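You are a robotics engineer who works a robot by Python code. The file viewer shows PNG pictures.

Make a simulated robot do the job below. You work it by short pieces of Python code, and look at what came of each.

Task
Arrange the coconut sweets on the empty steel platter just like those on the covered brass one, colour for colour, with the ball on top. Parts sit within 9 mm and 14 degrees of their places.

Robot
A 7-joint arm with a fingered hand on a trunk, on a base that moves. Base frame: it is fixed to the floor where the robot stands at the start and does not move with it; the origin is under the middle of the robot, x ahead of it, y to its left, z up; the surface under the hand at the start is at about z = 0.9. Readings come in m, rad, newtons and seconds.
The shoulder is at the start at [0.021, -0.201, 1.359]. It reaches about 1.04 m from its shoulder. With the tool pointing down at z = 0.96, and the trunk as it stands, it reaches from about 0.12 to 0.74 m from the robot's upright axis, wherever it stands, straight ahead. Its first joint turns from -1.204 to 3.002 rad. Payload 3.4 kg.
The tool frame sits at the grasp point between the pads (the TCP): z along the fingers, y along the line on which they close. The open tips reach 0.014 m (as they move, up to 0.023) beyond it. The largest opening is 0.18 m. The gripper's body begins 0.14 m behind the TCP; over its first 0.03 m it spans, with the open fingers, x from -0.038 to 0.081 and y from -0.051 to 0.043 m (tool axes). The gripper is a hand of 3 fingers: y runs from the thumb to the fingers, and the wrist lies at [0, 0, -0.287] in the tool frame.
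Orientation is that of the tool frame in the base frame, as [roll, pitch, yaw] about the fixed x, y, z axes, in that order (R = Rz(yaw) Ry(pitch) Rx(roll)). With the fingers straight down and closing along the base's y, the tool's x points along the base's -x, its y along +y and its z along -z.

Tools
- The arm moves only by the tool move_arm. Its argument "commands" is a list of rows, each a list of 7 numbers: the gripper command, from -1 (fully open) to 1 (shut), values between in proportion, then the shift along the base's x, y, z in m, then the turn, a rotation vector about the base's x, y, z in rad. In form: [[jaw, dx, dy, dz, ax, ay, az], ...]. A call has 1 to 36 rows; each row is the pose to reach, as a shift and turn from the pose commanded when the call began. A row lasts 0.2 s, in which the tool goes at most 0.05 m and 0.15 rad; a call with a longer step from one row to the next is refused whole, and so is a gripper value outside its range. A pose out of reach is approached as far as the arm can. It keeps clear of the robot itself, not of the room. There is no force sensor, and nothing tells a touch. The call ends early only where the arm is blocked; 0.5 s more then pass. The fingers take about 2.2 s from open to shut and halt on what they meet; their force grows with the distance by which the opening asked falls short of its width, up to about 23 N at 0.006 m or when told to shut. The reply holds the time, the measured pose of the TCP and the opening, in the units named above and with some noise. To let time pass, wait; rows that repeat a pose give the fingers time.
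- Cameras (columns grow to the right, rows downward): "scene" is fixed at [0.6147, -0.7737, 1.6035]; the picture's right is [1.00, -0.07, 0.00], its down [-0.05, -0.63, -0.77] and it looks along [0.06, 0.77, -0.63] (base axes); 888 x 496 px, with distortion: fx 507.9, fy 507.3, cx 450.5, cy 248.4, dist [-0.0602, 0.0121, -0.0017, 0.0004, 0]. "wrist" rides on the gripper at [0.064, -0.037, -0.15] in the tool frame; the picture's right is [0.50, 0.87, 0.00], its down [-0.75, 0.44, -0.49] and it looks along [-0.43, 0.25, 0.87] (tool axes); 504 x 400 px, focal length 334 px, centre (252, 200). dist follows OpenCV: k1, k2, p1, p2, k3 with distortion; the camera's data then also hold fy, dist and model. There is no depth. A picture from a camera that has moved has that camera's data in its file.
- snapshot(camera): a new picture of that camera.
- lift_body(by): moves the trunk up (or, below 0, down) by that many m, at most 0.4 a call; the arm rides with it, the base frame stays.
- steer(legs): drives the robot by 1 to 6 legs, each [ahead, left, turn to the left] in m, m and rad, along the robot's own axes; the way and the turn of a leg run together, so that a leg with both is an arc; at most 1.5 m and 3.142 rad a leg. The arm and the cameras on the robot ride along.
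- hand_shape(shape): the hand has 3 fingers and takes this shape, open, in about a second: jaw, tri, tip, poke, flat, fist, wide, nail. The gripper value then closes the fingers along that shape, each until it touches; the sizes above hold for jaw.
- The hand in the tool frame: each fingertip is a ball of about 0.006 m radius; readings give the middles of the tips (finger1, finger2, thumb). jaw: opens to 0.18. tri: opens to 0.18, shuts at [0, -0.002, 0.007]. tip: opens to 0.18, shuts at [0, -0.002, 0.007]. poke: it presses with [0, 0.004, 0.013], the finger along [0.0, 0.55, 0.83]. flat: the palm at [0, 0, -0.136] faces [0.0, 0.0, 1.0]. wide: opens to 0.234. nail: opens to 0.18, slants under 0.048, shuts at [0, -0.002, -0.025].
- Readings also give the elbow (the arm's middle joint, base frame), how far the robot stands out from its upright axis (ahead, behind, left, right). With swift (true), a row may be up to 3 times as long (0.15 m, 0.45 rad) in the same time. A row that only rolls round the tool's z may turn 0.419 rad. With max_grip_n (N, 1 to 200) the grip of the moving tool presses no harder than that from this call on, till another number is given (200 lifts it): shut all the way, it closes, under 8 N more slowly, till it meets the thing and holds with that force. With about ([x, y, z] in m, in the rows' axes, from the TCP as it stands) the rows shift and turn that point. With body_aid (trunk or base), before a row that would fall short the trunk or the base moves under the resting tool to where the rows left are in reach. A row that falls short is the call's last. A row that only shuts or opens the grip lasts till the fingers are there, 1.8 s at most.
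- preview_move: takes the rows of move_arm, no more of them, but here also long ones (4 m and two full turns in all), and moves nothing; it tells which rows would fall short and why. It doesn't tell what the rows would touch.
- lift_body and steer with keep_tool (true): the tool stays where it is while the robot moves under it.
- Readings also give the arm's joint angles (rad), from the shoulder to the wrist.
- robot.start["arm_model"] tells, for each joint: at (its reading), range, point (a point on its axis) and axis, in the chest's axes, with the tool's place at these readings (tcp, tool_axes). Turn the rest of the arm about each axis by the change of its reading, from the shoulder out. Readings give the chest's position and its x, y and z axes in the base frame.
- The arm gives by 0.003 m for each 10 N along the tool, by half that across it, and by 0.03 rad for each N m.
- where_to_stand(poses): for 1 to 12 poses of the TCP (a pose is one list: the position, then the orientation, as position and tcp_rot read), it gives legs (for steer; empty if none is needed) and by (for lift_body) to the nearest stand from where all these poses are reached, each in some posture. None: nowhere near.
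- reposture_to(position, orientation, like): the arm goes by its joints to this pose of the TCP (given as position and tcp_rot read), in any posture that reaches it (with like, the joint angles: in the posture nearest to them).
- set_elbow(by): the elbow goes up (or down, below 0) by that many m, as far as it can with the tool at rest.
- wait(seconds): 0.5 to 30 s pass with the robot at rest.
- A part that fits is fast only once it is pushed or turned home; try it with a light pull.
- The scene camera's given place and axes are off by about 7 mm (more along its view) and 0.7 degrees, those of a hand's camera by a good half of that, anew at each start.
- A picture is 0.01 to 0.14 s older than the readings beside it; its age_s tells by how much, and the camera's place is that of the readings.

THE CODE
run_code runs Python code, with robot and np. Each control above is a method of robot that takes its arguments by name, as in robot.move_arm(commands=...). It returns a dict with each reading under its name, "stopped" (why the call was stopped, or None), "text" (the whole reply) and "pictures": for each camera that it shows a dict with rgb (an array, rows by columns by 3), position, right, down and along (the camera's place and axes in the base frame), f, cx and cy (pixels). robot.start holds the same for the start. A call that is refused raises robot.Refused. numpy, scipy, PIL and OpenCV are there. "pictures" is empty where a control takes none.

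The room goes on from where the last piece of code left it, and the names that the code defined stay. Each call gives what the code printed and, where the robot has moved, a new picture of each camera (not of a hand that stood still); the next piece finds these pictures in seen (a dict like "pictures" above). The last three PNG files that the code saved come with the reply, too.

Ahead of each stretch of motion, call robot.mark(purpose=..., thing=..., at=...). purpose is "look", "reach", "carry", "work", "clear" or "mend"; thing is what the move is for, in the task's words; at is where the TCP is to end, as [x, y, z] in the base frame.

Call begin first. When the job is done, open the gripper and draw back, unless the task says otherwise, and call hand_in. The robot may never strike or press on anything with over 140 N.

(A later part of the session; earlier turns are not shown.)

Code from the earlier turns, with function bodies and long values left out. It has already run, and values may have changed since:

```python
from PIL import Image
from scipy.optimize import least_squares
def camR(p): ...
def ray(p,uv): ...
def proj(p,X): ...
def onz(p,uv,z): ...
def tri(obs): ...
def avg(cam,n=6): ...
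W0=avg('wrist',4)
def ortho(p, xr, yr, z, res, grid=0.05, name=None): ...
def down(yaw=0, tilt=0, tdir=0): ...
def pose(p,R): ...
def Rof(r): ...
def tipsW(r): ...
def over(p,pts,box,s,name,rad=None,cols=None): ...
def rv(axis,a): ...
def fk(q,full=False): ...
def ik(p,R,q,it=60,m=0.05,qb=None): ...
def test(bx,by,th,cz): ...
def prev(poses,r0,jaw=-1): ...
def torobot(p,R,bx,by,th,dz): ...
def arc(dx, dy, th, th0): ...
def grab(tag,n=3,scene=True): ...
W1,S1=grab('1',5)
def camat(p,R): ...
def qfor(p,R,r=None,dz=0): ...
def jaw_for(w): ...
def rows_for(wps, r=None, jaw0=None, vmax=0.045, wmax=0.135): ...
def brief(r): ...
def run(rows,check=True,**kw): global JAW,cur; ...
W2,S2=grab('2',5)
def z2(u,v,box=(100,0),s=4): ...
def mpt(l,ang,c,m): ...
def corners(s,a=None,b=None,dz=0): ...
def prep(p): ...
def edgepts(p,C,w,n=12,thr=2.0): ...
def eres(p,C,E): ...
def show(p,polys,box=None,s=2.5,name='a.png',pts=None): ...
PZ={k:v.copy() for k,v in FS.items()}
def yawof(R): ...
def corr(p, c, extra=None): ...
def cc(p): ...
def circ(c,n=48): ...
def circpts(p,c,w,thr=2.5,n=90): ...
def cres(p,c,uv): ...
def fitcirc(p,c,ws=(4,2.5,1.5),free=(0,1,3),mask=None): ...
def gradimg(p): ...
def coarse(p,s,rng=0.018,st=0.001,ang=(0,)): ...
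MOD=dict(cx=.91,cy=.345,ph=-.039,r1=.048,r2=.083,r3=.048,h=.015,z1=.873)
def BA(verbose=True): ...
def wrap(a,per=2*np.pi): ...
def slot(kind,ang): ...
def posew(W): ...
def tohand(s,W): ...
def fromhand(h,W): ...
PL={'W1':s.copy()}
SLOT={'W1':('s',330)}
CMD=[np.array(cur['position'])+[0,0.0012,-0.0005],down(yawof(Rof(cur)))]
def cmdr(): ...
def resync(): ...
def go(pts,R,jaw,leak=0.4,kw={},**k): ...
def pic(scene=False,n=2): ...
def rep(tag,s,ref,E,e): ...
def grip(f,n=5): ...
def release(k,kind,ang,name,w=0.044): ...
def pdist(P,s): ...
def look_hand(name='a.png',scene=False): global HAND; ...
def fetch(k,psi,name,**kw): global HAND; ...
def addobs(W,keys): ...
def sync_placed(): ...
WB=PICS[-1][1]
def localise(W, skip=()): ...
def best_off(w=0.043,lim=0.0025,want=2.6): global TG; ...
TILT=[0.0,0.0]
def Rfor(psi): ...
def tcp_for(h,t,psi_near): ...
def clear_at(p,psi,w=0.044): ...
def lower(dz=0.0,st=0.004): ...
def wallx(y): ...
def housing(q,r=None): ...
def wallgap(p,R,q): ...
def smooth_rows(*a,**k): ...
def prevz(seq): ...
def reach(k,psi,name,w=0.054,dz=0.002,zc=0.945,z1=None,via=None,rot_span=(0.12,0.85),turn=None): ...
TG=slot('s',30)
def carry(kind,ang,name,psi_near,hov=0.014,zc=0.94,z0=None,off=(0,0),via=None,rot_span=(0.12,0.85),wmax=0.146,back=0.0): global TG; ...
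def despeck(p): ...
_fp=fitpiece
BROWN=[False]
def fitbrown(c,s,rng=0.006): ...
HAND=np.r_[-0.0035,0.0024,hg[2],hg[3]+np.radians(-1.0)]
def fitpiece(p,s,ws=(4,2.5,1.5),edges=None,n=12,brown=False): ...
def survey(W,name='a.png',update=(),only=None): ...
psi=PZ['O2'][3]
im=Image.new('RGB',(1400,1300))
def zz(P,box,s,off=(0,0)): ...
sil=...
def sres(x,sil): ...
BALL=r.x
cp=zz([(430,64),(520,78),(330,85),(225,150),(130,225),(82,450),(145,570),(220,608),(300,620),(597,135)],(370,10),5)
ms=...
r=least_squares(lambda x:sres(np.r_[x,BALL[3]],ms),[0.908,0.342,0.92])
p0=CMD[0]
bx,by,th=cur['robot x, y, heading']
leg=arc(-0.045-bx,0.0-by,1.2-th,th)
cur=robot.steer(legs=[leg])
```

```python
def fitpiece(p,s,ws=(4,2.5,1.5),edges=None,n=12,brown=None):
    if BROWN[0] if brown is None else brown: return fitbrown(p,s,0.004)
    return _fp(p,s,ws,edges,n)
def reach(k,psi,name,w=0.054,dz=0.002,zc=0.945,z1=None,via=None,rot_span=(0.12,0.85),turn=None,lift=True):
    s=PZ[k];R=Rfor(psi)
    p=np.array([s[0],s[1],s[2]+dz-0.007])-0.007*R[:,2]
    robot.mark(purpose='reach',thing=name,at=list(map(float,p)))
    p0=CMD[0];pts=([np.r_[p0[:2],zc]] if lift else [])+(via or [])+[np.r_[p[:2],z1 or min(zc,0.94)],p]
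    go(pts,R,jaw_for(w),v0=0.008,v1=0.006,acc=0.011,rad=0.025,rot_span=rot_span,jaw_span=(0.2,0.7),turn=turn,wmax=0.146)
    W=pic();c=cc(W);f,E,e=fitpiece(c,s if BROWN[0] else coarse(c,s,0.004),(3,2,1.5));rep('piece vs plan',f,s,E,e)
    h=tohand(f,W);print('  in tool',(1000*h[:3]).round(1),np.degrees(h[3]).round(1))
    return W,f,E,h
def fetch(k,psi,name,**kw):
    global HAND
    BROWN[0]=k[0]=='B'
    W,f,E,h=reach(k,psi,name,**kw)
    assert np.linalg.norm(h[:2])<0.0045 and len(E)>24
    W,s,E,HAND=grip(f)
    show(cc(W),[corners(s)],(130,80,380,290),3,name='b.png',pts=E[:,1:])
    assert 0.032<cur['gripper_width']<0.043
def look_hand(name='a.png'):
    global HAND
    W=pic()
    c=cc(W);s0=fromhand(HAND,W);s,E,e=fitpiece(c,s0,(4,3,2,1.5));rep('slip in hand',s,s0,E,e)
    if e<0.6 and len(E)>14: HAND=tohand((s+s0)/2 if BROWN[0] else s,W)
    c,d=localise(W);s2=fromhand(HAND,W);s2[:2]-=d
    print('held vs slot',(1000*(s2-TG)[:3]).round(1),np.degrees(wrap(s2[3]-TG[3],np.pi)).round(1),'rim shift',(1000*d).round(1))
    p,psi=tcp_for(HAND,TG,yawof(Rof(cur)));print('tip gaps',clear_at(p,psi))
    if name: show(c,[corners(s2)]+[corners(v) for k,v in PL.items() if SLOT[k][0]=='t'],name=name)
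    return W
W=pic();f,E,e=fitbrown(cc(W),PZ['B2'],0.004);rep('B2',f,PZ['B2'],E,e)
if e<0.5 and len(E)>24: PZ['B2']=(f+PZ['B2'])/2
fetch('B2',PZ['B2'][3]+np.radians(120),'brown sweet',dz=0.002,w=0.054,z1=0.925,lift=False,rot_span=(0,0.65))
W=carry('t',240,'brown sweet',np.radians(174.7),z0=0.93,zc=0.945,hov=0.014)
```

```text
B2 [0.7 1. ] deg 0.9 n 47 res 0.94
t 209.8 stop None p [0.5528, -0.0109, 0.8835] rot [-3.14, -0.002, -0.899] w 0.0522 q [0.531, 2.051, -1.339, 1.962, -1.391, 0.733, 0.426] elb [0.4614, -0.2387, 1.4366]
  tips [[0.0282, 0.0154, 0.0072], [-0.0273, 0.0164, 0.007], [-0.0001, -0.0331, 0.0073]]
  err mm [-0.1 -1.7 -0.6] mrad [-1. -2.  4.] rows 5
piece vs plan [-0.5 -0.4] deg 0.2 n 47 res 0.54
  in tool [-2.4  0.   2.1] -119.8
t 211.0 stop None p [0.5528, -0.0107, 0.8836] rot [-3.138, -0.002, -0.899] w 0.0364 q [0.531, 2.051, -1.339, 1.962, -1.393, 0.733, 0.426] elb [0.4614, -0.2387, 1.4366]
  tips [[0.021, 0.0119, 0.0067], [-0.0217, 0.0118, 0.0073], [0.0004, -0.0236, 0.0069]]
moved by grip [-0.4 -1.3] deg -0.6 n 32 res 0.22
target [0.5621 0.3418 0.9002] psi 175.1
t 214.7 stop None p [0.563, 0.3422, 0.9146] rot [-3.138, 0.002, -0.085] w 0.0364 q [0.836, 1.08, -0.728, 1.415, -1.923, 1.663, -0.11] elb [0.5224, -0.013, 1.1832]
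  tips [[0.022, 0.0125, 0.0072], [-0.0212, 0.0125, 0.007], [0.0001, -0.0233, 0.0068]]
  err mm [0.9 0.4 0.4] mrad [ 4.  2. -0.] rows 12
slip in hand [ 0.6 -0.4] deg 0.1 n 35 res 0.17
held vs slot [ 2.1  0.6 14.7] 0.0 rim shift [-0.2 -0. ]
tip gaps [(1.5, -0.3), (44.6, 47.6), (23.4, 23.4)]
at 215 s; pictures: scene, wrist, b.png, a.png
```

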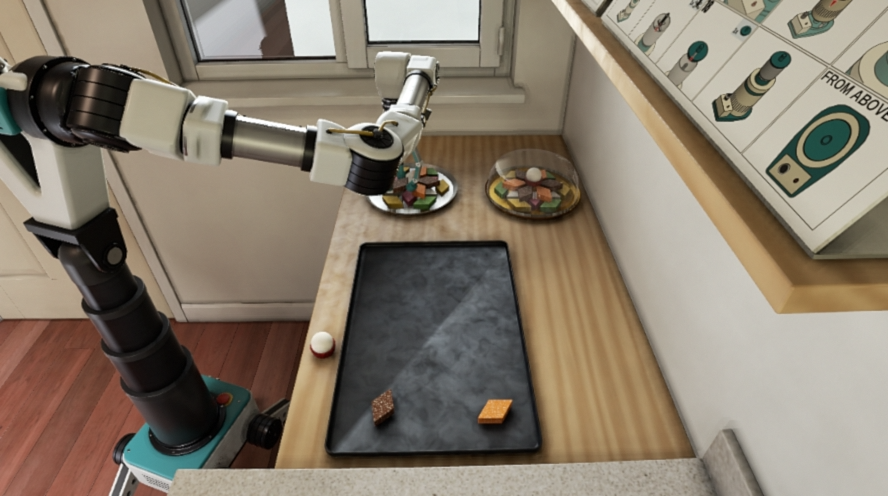

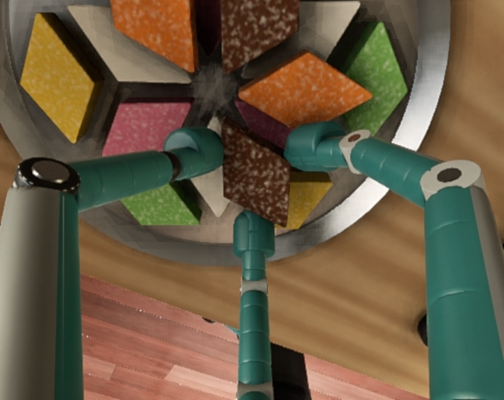

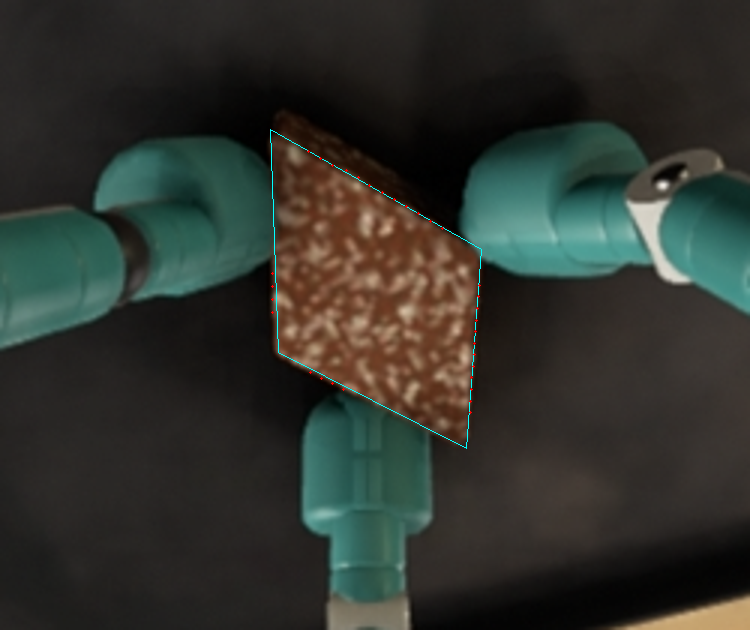

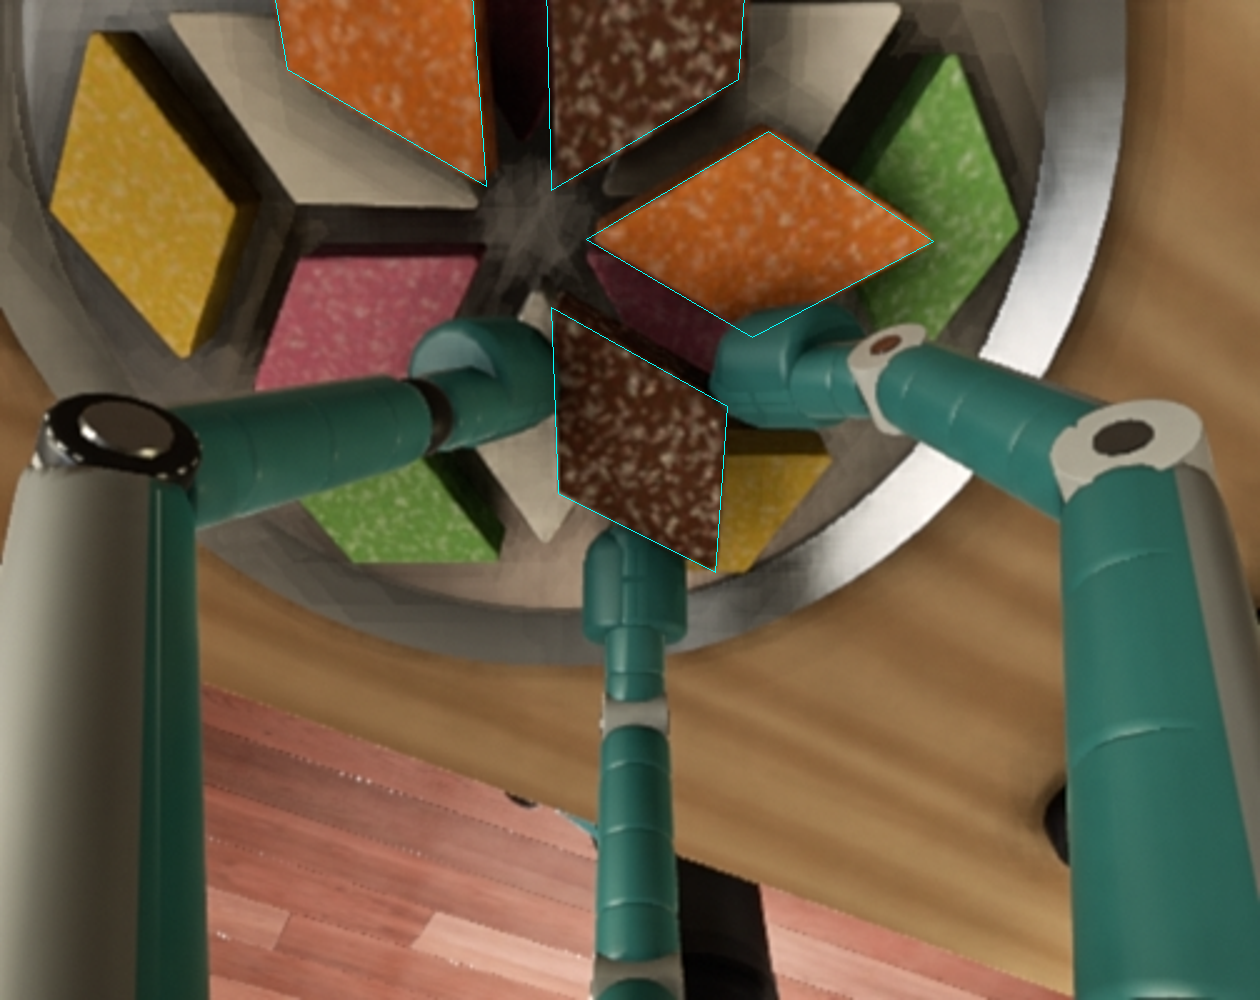

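```python
best_off(w=0.043,lim=0.002,want=3.0)
lower(0.0,st=0.003)
W=look_hand(None)
W=release('B2','t',240,'brown sweet',w=0.0425)
```

```text
aim off -2.0 0.0 gaps [[3.5, 1.9], [46.6, 49.2], [25.4, 25.4]]
t 215.7 stop None p [0.559, 0.342, 0.8994] rot [-3.138, 0.002, -0.085] w 0.0364 q [0.817, 1.075, -0.735, 1.41, -1.93, 1.637, -0.108] elb [0.5191, -0.0131, 1.1789]
  tips [[0.022, 0.0125, 0.0072], [-0.0212, 0.0125, 0.007], [0.0001, -0.0233, 0.0068]]
  err mm [-0.8  0.1 -0.8] mrad [4. 2. 1.] rows 3
slip in hand [ 0.3 -0.2] deg -0.0 n 34 res 0.22
held vs slot [ 1.2  0.3 -0.9] -0.0 rim shift [-0.6 -0.3]
tip gaps [(3.6, 1.7), (46.8, 49.7), (25.6, 25.6)]
t 216.9 stop None p [0.559, 0.342, 0.8995] rot [-3.138, 0.002, -0.085] w 0.0433 q [0.815, 1.075, -0.733, 1.41, -1.93, 1.637, -0.108] elb [0.5191, -0.0131, 1.1789]
  tips [[0.0235, 0.0144, 0.0068], [-0.0234, 0.0135, 0.007], [0.0004, -0.0273, 0.0073]]
P1 off slot [ 1.1 -0.8] 3.0deg (moved 1.3)
W2 off slot [1.1 0.1] -0.9deg (moved 1.1)
P3 off slot [-0.7 -0.9] 1.9deg (moved 0.5)
G1 off slot [2.2 1.3] -0.3deg (moved 0.7)
Y2 off slot [ 0.2 -1.3] 0.2deg (moved 0.9)
G2 off slot [ 0.7 -2.3] 0.4deg (moved 1.1)
Y1 off slot [2.2 0.7] 0.3deg (moved 0.7)
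W3 off slot [-1.5 -2.6] -1.2deg (moved 0.3)
O3 off slot [-1.3 -0.5] 0.3deg (moved 0.8)
B3 off slot [-1.9 -1.6] -0.1deg (moved 1.3)
O2 off slot [ 1.2 -0. ] 0.8deg (moved 0.5)
B2 off slot [-0.5  0.1] 0.0deg (moved 0.9)
at 217 s; pictures: scene, wrist, a.png
```

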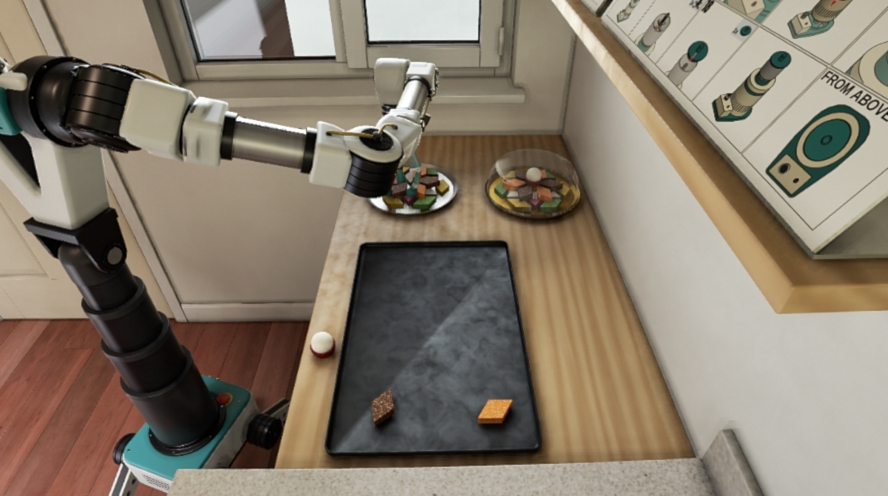

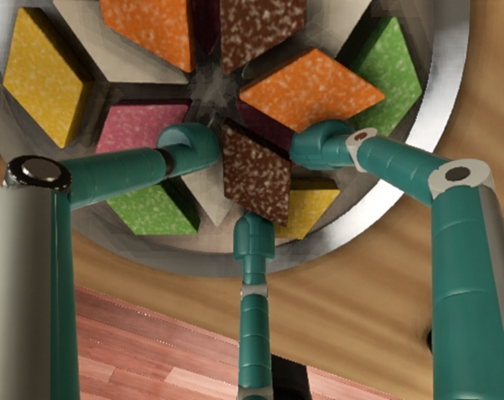

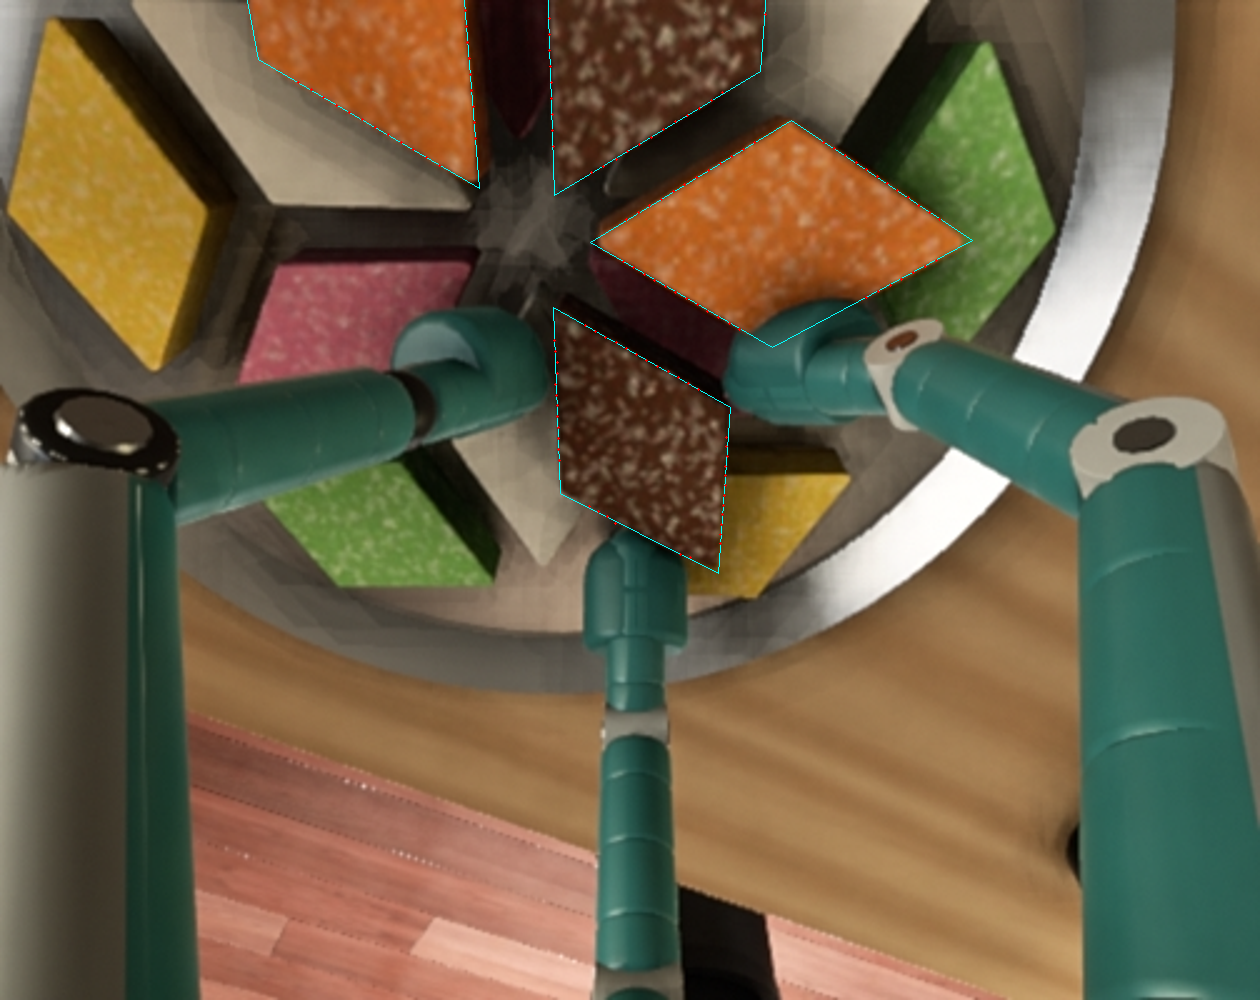

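```python
survey(W,None,update=('O3','O2','B3'),only=('O3','O2','B3'))
PZ['O1'][:2]+=[0.0008,0.0005]
fetch('O1',PZ['O1'][3]+np.radians(120),'orange sweet',dz=0.002,w=0.054,zc=0.95,z1=0.93)
W=carry('t',180,'orange sweet',np.radians(114.7),z0=0.93,zc=0.948,hov=0.014,off=(-0.0018,-0.0007))
```

```text
O3 off slot [-1.3 -0.5] 0.3deg (moved 0.8)
B3 off slot [-1.9 -1.6] -0.1deg (moved 1.3)
O2 off slot [ 1.2 -0. ] 0.8deg (moved 0.5)
t 222.2 stop None p [0.7194, -0.3122, 0.8845] rot [-3.137, 0.0, -0.595] w 0.0531 q [1.011, 2.128, -2.047, 1.189, -0.759, 0.881, -1.096] elb [0.4158, -0.3165, 1.3847]
  tips [[0.0284, 0.0159, 0.0069], [-0.028, 0.0162, 0.0083], [0.0, -0.0336, 0.0061]]
  err mm [0.4 0.5 0.4] mrad [ 4. -3.  2.] rows 20
piece vs plan [-0.4 -1.3] deg 0.9 n 48 res 0.29
  in tool [-1.2  1.9  1.9] -119.3
t 223.4 stop None p [0.7193, -0.3122, 0.8843] rot [-3.137, 0.0, -0.593] w 0.0358 q [1.011, 2.128, -2.047, 1.187, -0.759, 0.881, -1.096] elb [0.4173, -0.3198, 1.3843]
  tips [[0.0228, 0.0123, 0.0071], [-0.0199, 0.0099, 0.0068], [-0.0002, -0.0234, 0.0072]]
moved by grip [ 2.2 -0.3] deg -0.3 n 35 res 0.13
target [0.5396 0.3838 0.8997] psi 114.3
t 228.1 stop None p [0.5399, 0.3855, 0.9132] rot [3.139, 0.001, -1.14] w 0.0352 q [0.826, 0.911, -0.59, 1.358, -2.084, 1.777, 0.941] elb [0.4998, 0.0334, 1.1476]
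  tips [[0.0234, 0.0128, 0.0071], [-0.0184, 0.0095, 0.0068], [-0.0002, -0.0234, 0.0072]]
  err mm [ 0.3  1.7 -0.5] mrad [-0.  3.  6.] rows 20
slip in hand [ 0.4 -0.6] deg 0.6 n 40 res 0.16
held vs slot [ 1.5  0.6 14.2] 0.8 rim shift [ 0.1 -0.5]
tip gaps [(2.9, 2.3), (43.8, 50.4), (25.0, 23.7)]
at 228 s; pictures: scene, wrist, b.png, a.png
```

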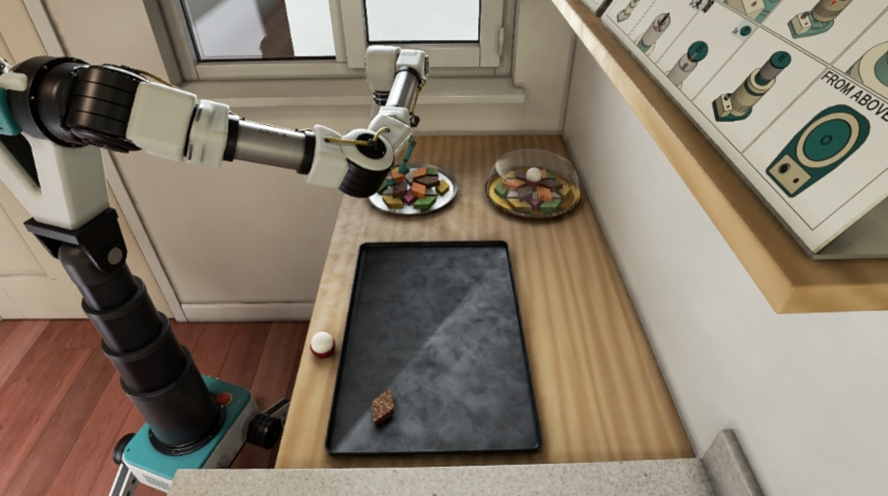

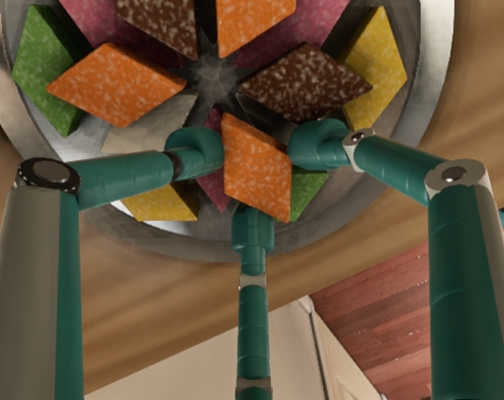

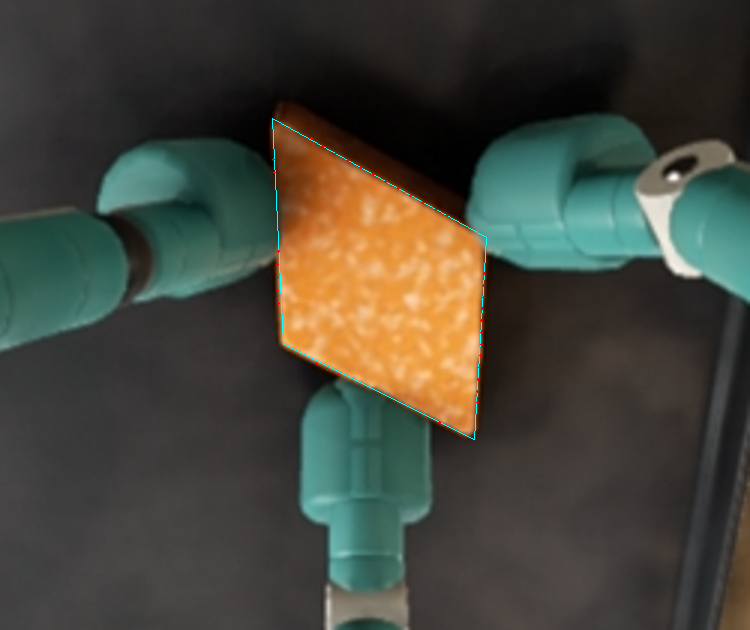

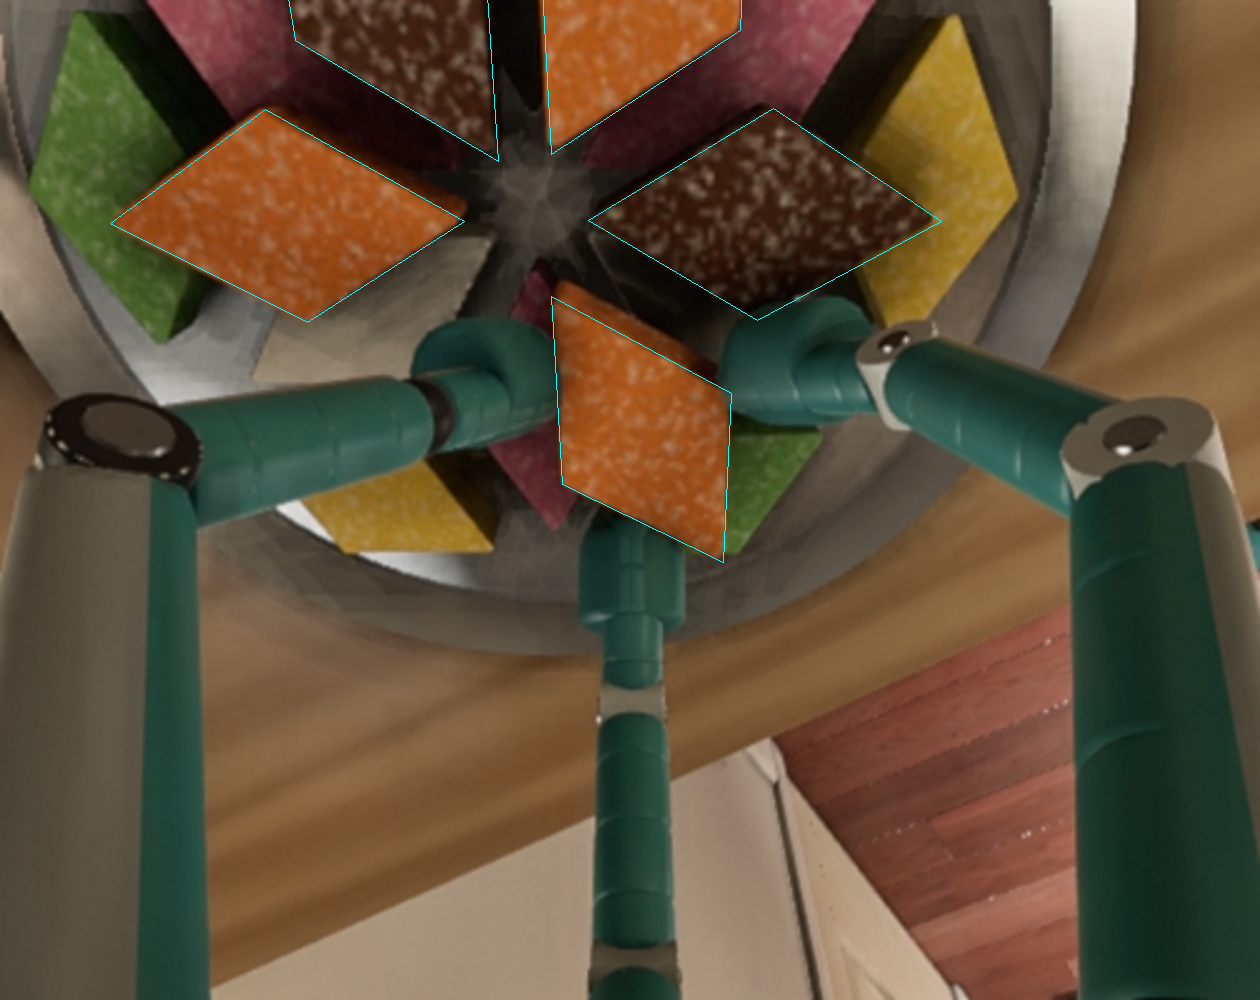

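```python
lower(0.0,st=0.003)
W=look_hand(None)
W=release('O1','t',180,'orange sweet',w=0.042)
# room for the last sweet's tips, both ways round
T=slot('t',120)
for nm,ps in(('single tip toward far orange',114.7),('single tip toward near orange',174.7)):
    for off in((0,0),(-0.001,0.002)):
        out=[]
        for a in(-90,30,150):
            for r_ in(0.0245,0.028):
                P=T[:2]+off+r_*np.array([np.cos(np.radians(ps+a)),np.sin(np.radians(ps+a))])
                out.append(round(1000*(min(pdist(P,v) for k,v in PL.items() if SLOT[k][0]=='t')-0.006),1))
        print(nm,off,[float(o) for o in out])
```

```text
t 229.1 stop None p [0.5412, 0.3862, 0.8993] rot [3.136, 0.0, -1.158] w 0.0355 q [0.81, 0.904, -0.593, 1.344, -2.089, 1.754, 0.953] elb [0.498, 0.034, 1.1431]
  tips [[0.0234, 0.0128, 0.0071], [-0.0184, 0.0095, 0.0068], [-0.0002, -0.0234, 0.0072]]
  err mm [ 2.   1.8 -0.4] mrad [-2.  5. -2.] rows 3
slip in hand [-0.  -0.1] deg -0.1 n 40 res 0.12
held vs slot [0.8 0.7 0.6] -0.3 rim shift [-1.8 -0.1]
tip gaps [(2.9, 2.3), (43.8, 50.4), (25.2, 23.7)]
t 231.1 stop None p [0.5392, 0.3841, 0.8986] rot [3.138, -0.002, -1.158] w 0.0425 q [0.806, 0.908, -0.593, 1.349, -2.087, 1.752, 0.955] elb [0.5003, 0.0347, 1.143]
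  tips [[0.0237, 0.0149, 0.0081], [-0.0226, 0.0144, 0.0083], [-0.0004, -0.0275, 0.0065]]
P1 off slot [1.  0.7] -0.8deg (moved 0.3)
W2 off slot [1.6 0.5] -2.1deg (moved 1.7)
P3 off slot [-0.4 -0.7] 1.6deg (moved 0.1)
G1 off slot [1.7 1.4] 0.2deg (moved 0.7)
Y2 off slot [ 0.6 -1.7] 0.2deg (moved 0.4)
Y1 off slot [3.  1.1] -0.2deg (moved 0.5)
W3 off slot [-1.4 -2.9] -1.7deg (moved 0.6)
P2 off slot [1.6 1.9] -0.6deg (moved 0.4)
G3 off slot [3.5 1.1] -1.3deg (moved 0.2)
O3 off slot [-1.1  0. ] 0.5deg (moved 0.6)
B3 off slot [-1.6 -1.1] 0.1deg (moved 0.6)
O2 off slot [1.3 0.6] 0.6deg (moved 0.6)
B2 off slot [-0.1  0.4] 0.9deg (moved 0.5)
O1 off slot [-1.2  0.9] -0.6deg (moved 1.7)
single tip toward far orange (0, 0) [1.9, 0.4, 26.4, 28.0, 2.7, -0.3]
single tip toward far orange (-0.001, 0.002) [3.8, 2.6, 28.2, 29.9, 3.7, 0.7]
single tip toward near orange (0, 0) [26.3, 28.1, 2.5, 0.0, 1.4, -1.6]
single tip toward near orange (-0.001, 0.002) [28.3, 30.1, 3.9, 2.0, 2.6, -0.5]
at 231 s; pictures: scene, wrist, a.png
```

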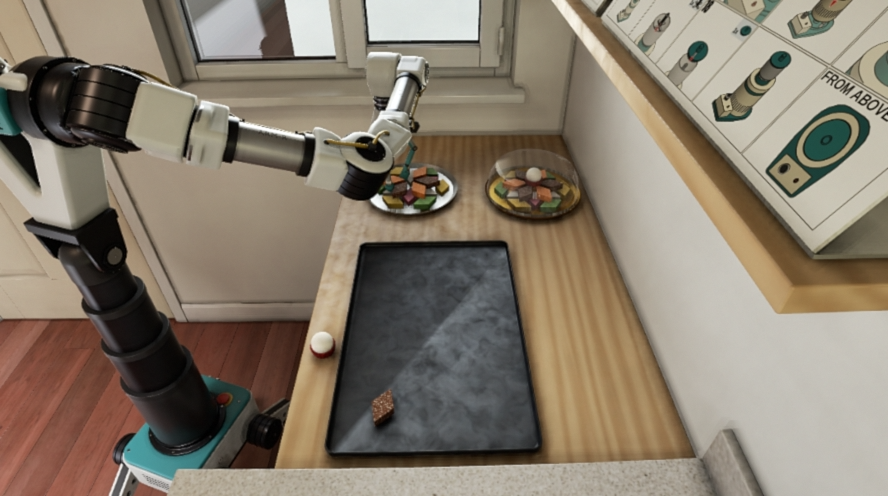

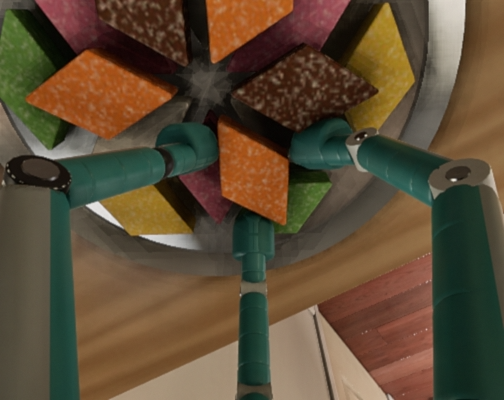

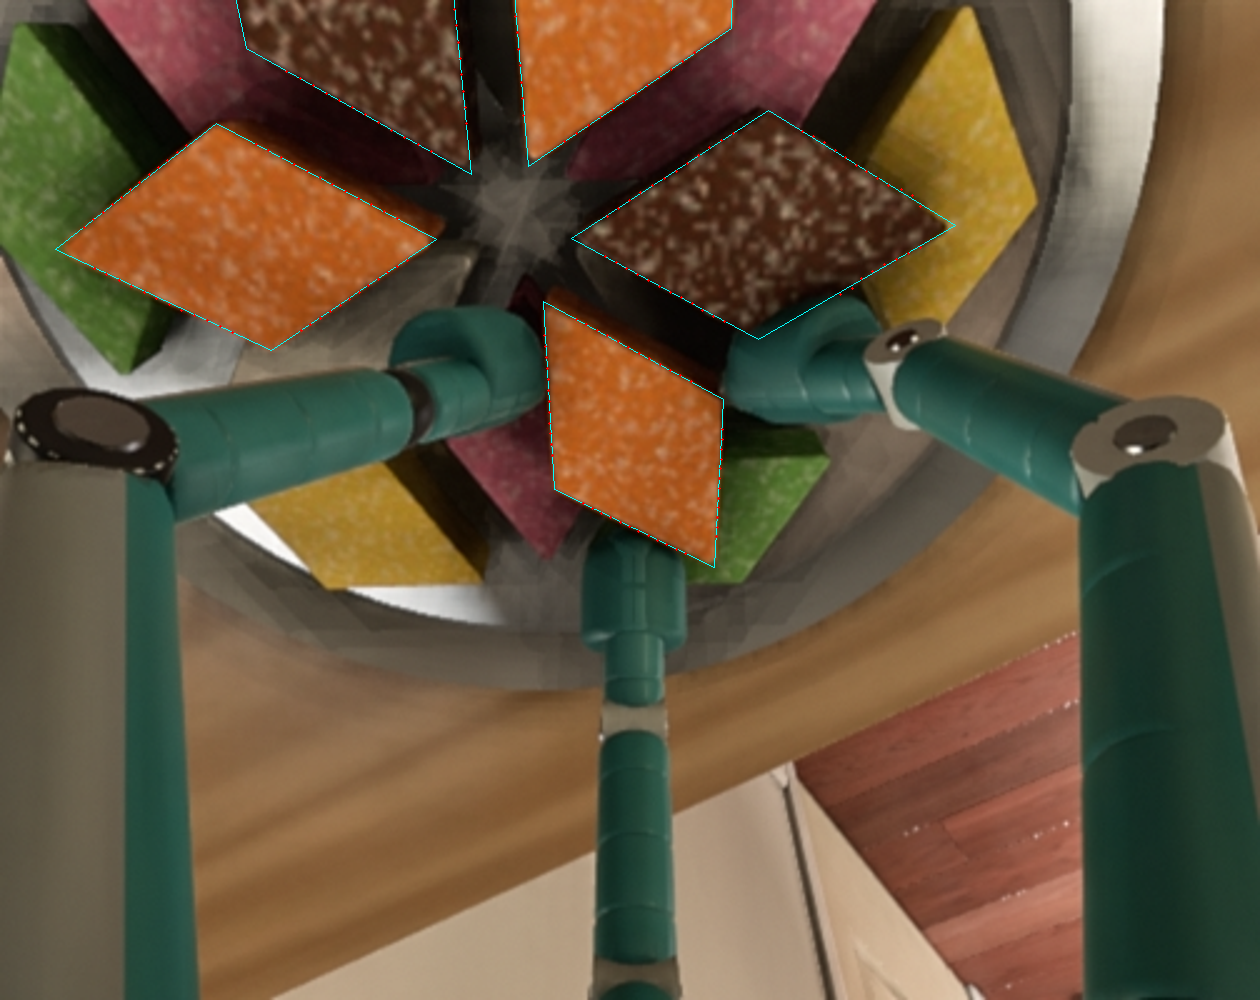

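```python
survey(W,None,update=('O3','O2','B3','B2'),only=('O3','O2','B3','B2'))
fetch('B1',PZ['B1'][3],'brown sweet',dz=0.0028,w=0.054,zc=0.95,z1=0.93)
W=carry('t',120,'brown sweet',np.radians(114.7),z0=0.93,zc=0.95,hov=0.014,off=(-0.0007,0.0028))
```

```text
O3 off slot [-1.1  0. ] 0.5deg (moved 0.6)
B3 off slot [-1.6 -1.1] 0.1deg (moved 0.6)
O2 off slot [1.3 0.6] 0.6deg (moved 0.6)
B2 off slot [-0.1  0.4] 0.9deg (moved 0.5)
t 236.3 stop None p [0.5333, -0.2942, 0.8834] rot [-3.14, -0.004, -1.957] w 0.0535 q [0.923, 2.454, -2.086, 1.819, -1.065, 0.602, 0.539] elb [0.3196, -0.3579, 1.4577]
  tips [[0.0276, 0.0163, 0.0073], [-0.0281, 0.0155, 0.0074], [-0.0007, -0.0331, 0.0065]]
  err mm [-0.6 -1.3 -1.5] mrad [-4.  0. -4.] rows 20
piece vs plan [-0.7  0.9] deg -0.5 n 48 res 0.24
  in tool [-2.6  0.2  3.5] -0.3
t 237.8 stop None p [0.5333, -0.2943, 0.8834] rot [-3.14, -0.002, -1.957] w 0.037 q [0.923, 2.454, -2.086, 1.819, -1.065, 0.602, 0.539] elb [0.3196, -0.3579, 1.4577]
  tips [[0.0207, 0.0122, 0.0066], [-0.0209, 0.0127, 0.0073], [0.0007, -0.024, 0.0074]]
moved by grip [-0.  -0.7] deg -0.1 n 31 res 0.21
target [0.5682 0.4226 0.9015] psi 115.1
t 243.2 stop None p [0.568, 0.4218, 0.9167] rot [-3.138, 0.002, -1.132] w 0.0381 q [0.92, 0.822, -0.597, 1.162, -2.164, 1.765, 0.824] elb [0.4888, 0.0718, 1.1527]
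  tips [[0.0208, 0.0107, 0.0068], [-0.0211, 0.0111, 0.0066], [0.0004, -0.0256, 0.0067]]
  err mm [-0.2 -0.8  1.2] mrad [ 3. -2.  0.] rows 20
slip in hand [1.8 0.9] deg 0.9 n 31 res 0.14
held vs slot [ 1.4 -0.6 14.3] 0.4 rim shift [-1.2 -0.5]
tip gaps [(4.2, 0.3), (27.4, 29.4), (1.7, 0.5)]
at 243 s; pictures: scene, wrist, b.png, a.png
```

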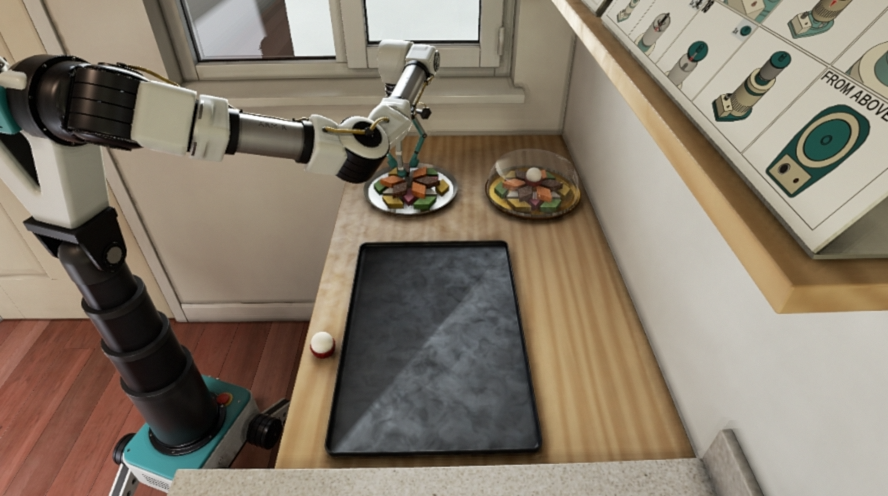

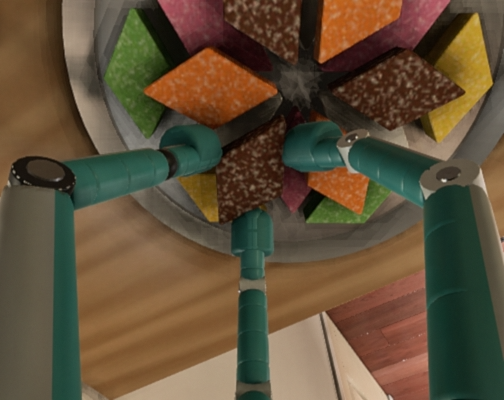

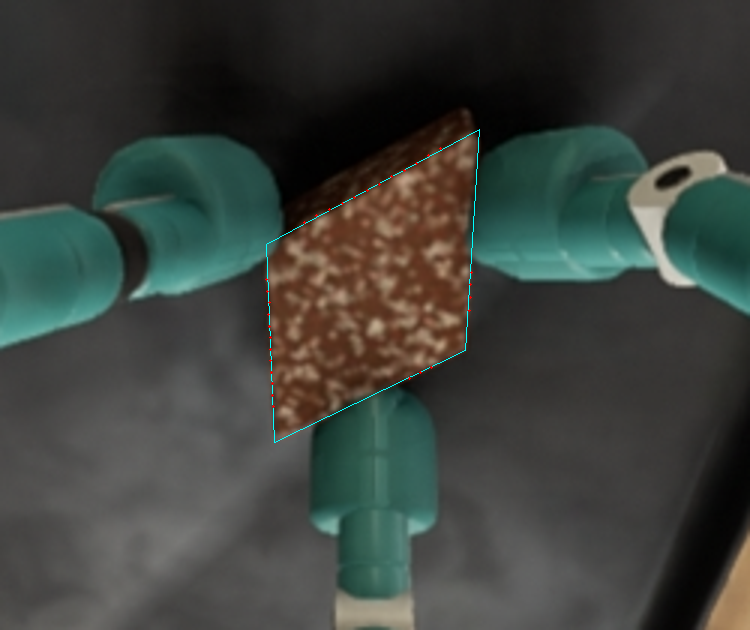

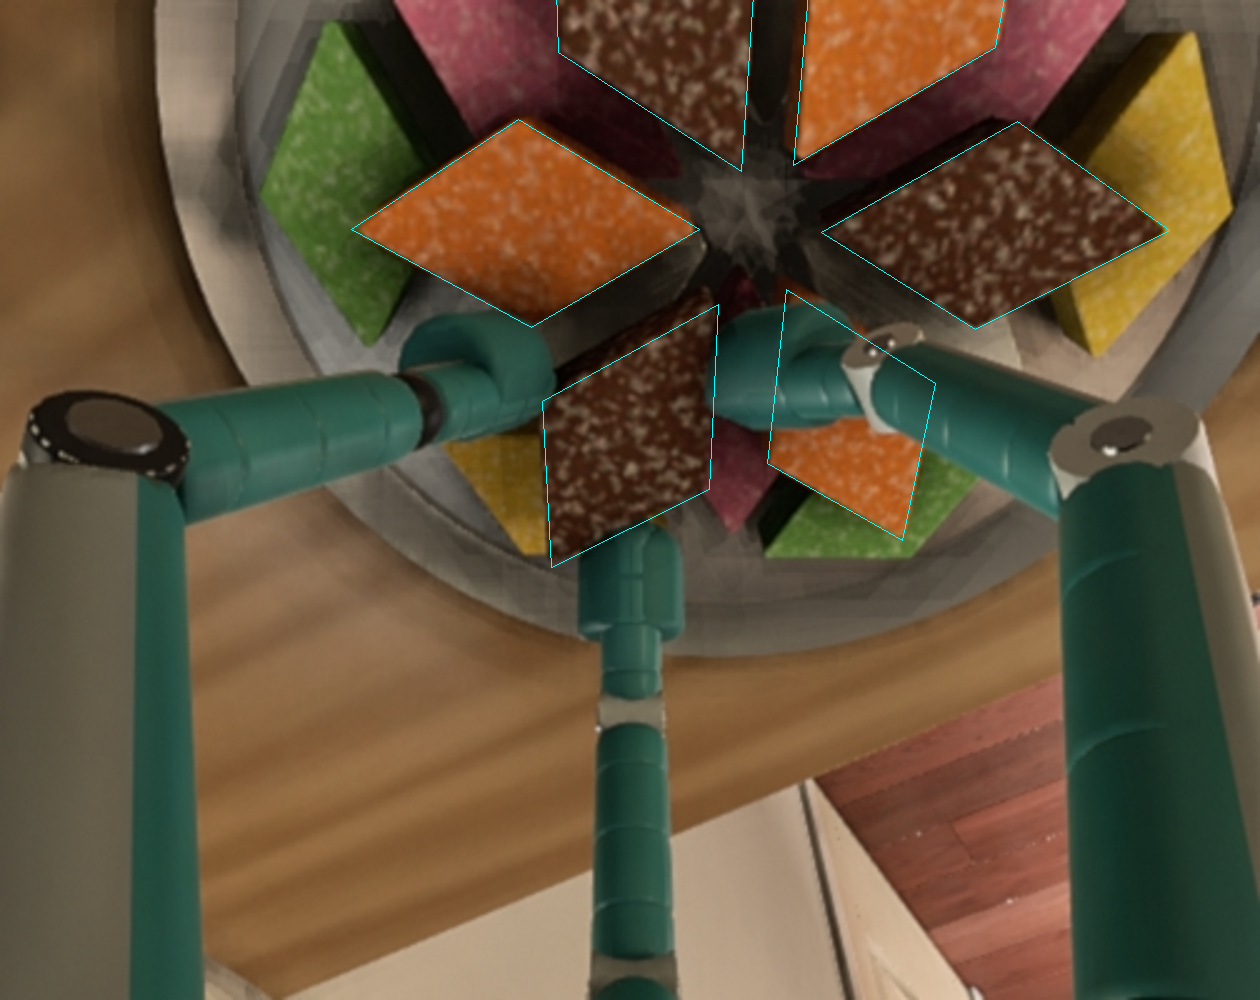

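```python
TG[:2]+=[-0.0006,0.0003]
lower(0.0,st=0.0028)
W=look_hand(None)
W=release('B1','t',120,'brown sweet',w=0.0425)
```

```text
t 244.3 stop None p [0.5662, 0.4224, 0.9001] rot [3.138, -0.005, -1.141] w 0.0386 q [0.909, 0.812, -0.604, 1.143, -2.171, 1.749, 0.827] elb [0.4856, 0.0728, 1.1477]
  tips [[0.0208, 0.0099, 0.0068], [-0.0211, 0.0111, 0.0066], [0.0001, -0.0259, 0.0075]]
  err mm [-0.5 -0.1 -1.4] mrad [-6.  1. -0.] rows 3
slip in hand [1.1 0.5] deg 0.5 n 32 res 0.24
held vs slot [ 0.7 -0.8 -0.7] 0.2 rim shift [0.4 0.6]
tip gaps [(4.2, 0.1), (27.3, 29.5), (2.7, 1.6)]
t 244.9 stop None p [0.5663, 0.4224, 0.9004] rot [3.14, -0.005, -1.141] w 0.0409 q [0.909, 0.813, -0.604, 1.145, -2.171, 1.747, 0.827] elb [0.4902, 0.0743, 1.1472]
  tips [[0.022, 0.0105, 0.0069], [-0.0218, 0.0128, 0.0076], [-0.0005, -0.0285, 0.0064]]
P1 off slot [ 1.1 -1.1] 3.3deg (moved 1.6)
P3 off slot [-0.1 -0.4] 2.7deg (moved 0.3)
G1 off slot [2.  0.9] 1.5deg (moved 0.3)
Y2 off slot [ 0.7 -1.1] -0.0deg (moved 0.9)
Y1 off slot [1.9 1.2] 0.7deg (moved 0.7)
P2 off slot [2.  2.1] -0.5deg (moved 0.1)
G3 off slot [2.6 1.4] -1.4deg (moved 0.8)
O3 off slot [-1.4  0. ] 0.3deg (moved 0.4)
B3 off slot [-1.9 -1. ] 0.2deg (moved 0.3)
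O2 off slot [1.1 0.6] 0.9deg (moved 0.2)
B2 off slot [-0.3  0.6] 0.2deg (moved 0.3)
O1 off slot [-1.9 -0.2] -3.6deg (moved 1.3)
B1 off slot [0.4 2.4] 0.1deg (moved 0.8)
at 245 s; pictures: scene, wrist, a.png
```

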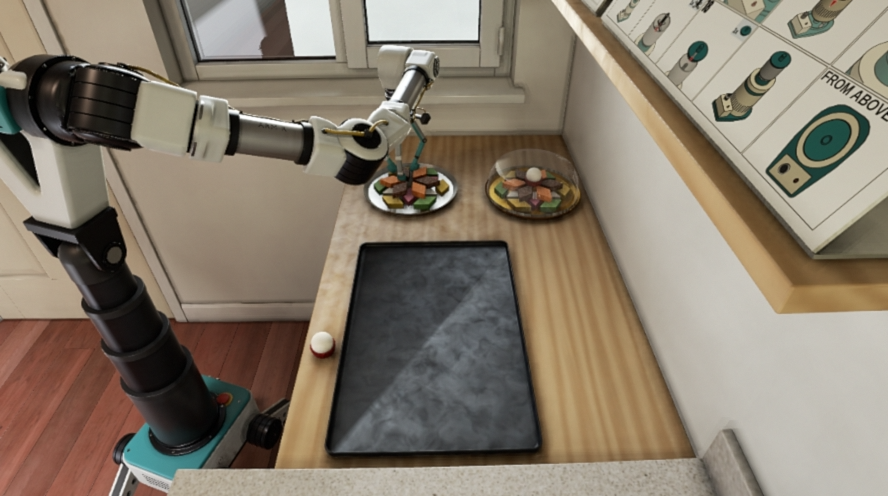

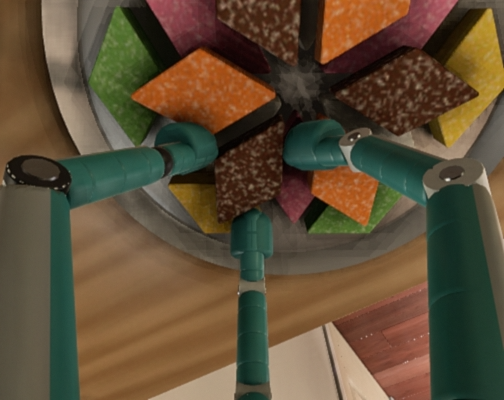

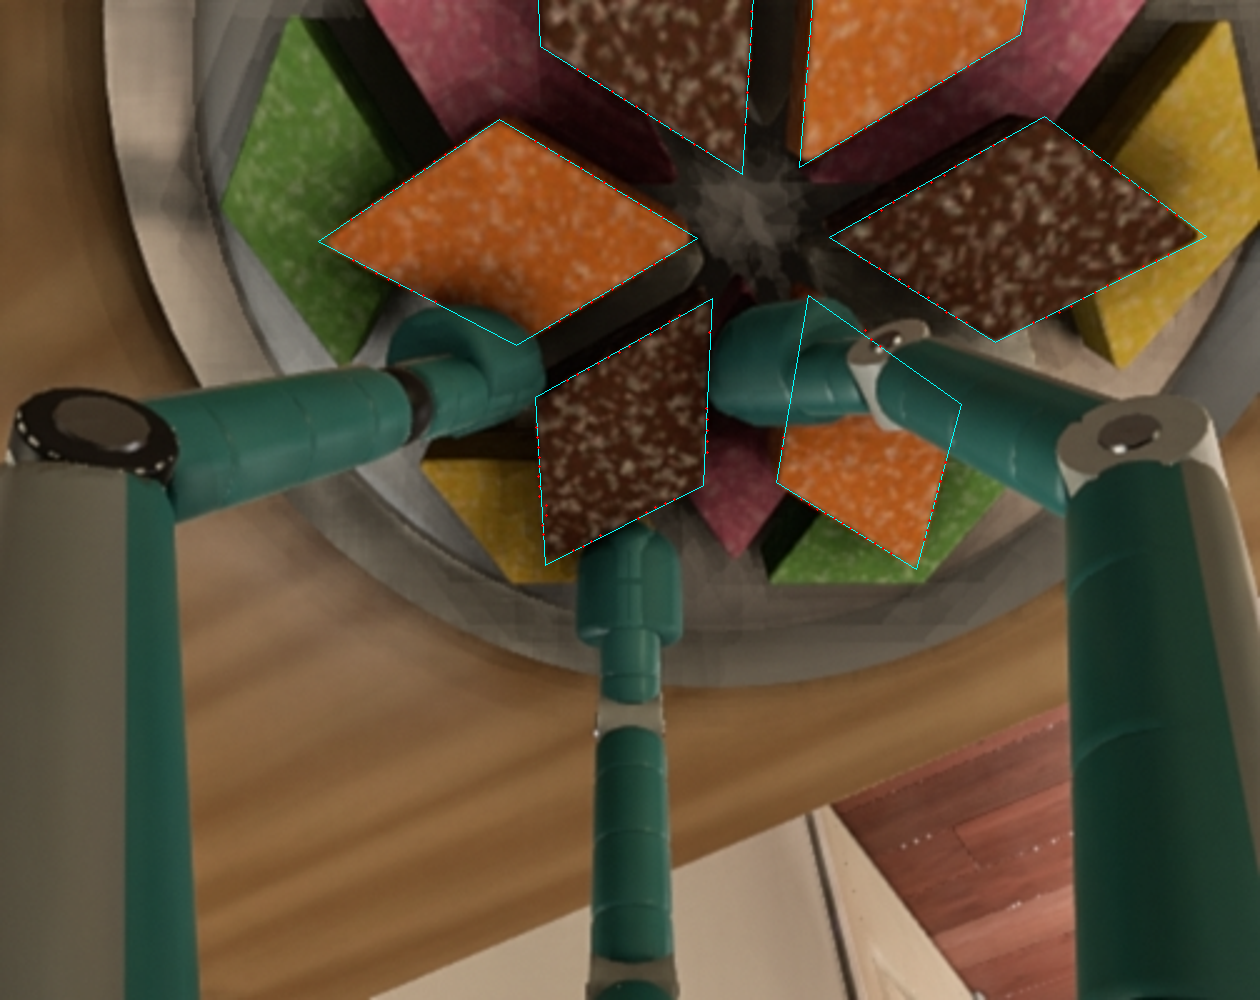

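```python
survey(W,None,update=('O1',),only=('O1',))
BROWN[0]=False
def sphere_ring(c,x,n=60):
    v=x[:3]-c['position'];D=np.linalg.norm(v);v/=D;a=np.cross(v,[1,0,0]);a/=np.linalg.norm(a);b=np.cross(v,a)
    rr=x[3]*np.sqrt(1-(x[3]/D)**2);cen=x[:3]-v*x[3]**2/D;t=np.arange(n)*2*np.pi/n
    return cen+rr*(np.cos(t)[:,None]*a+np.sin(t)[:,None]*b)
def fitball(c,x,ws=(6,4,2.5)):
    x=np.array(x,float)
    for w in ws:
        uv=edgepts(c,sphere_ring(c,x),w,n=1)[:,1:]
        r=least_squares(lambda y:sres(np.r_[y,x[2:]],[(c,uv)])*1000,x[:2],loss='cauchy',f_scale=0.3,x_scale=0.001);x[:2]=r.x
    return x,uv,np.median(np.abs(r.fun))
psi=np.radians(147.6);p=np.array([BALL[0],BALL[1],0.8626+0.0097+0.007])
robot.mark(purpose='reach',thing='ball',at=list(map(float,p)))
p0=CMD[0]
go([np.r_[p0[:2],0.955],(0.5,0.1,0.96),np.r_[p[:2],0.945],p],down(psi),jaw_for(0.064),v0=0.005,v1=0.006,acc=0.009,rad=0.025,rot_span=(0.12,0.85),jaw_span=(0.2,0.7))
W,S=pic(True);c=cc(W);b,uv,e=fitball(c,BALL);print((1000*(b-BALL)).round(1),len(uv),e)
pp,RR=posew(W);print('in tool',(1000*RR.T@(b[:3]-pp)).round(1))
show(c,[sphere_ring(c,b)],(130,70,380,290),4,'a.png',uv)
Image.fromarray(S['rgb']).crop((350,135,600,235)).resize((1500,600),Image.LANCZOS).save('b.png')
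```

```text
O1 off slot [-1.9 -0.2] -3.6deg (moved 1.3)
t 250.3 stop None p [0.4188, -0.1547, 0.8795] rot [-3.137, -0.001, -0.571] w 0.0633 q [0.698, 2.356, -1.859, 2.283, -1.686, 0.466, 0.103] elb [0.3725, -0.3063, 1.4899]
  tips [[0.0321, 0.0194, 0.0072], [-0.0327, 0.0194, 0.0065], [-0.0008, -0.0383, 0.0069]]
  err mm [-0.5 -0.5  0.2] mrad [ 3. -3. -6.] rows 20
[-1.1 -1.7  0.   0. ] 60 0.12438318256302767
in tool [-1.   1.2 -3.5]
at 250 s; pictures: scene, wrist, a.png, b.png
```

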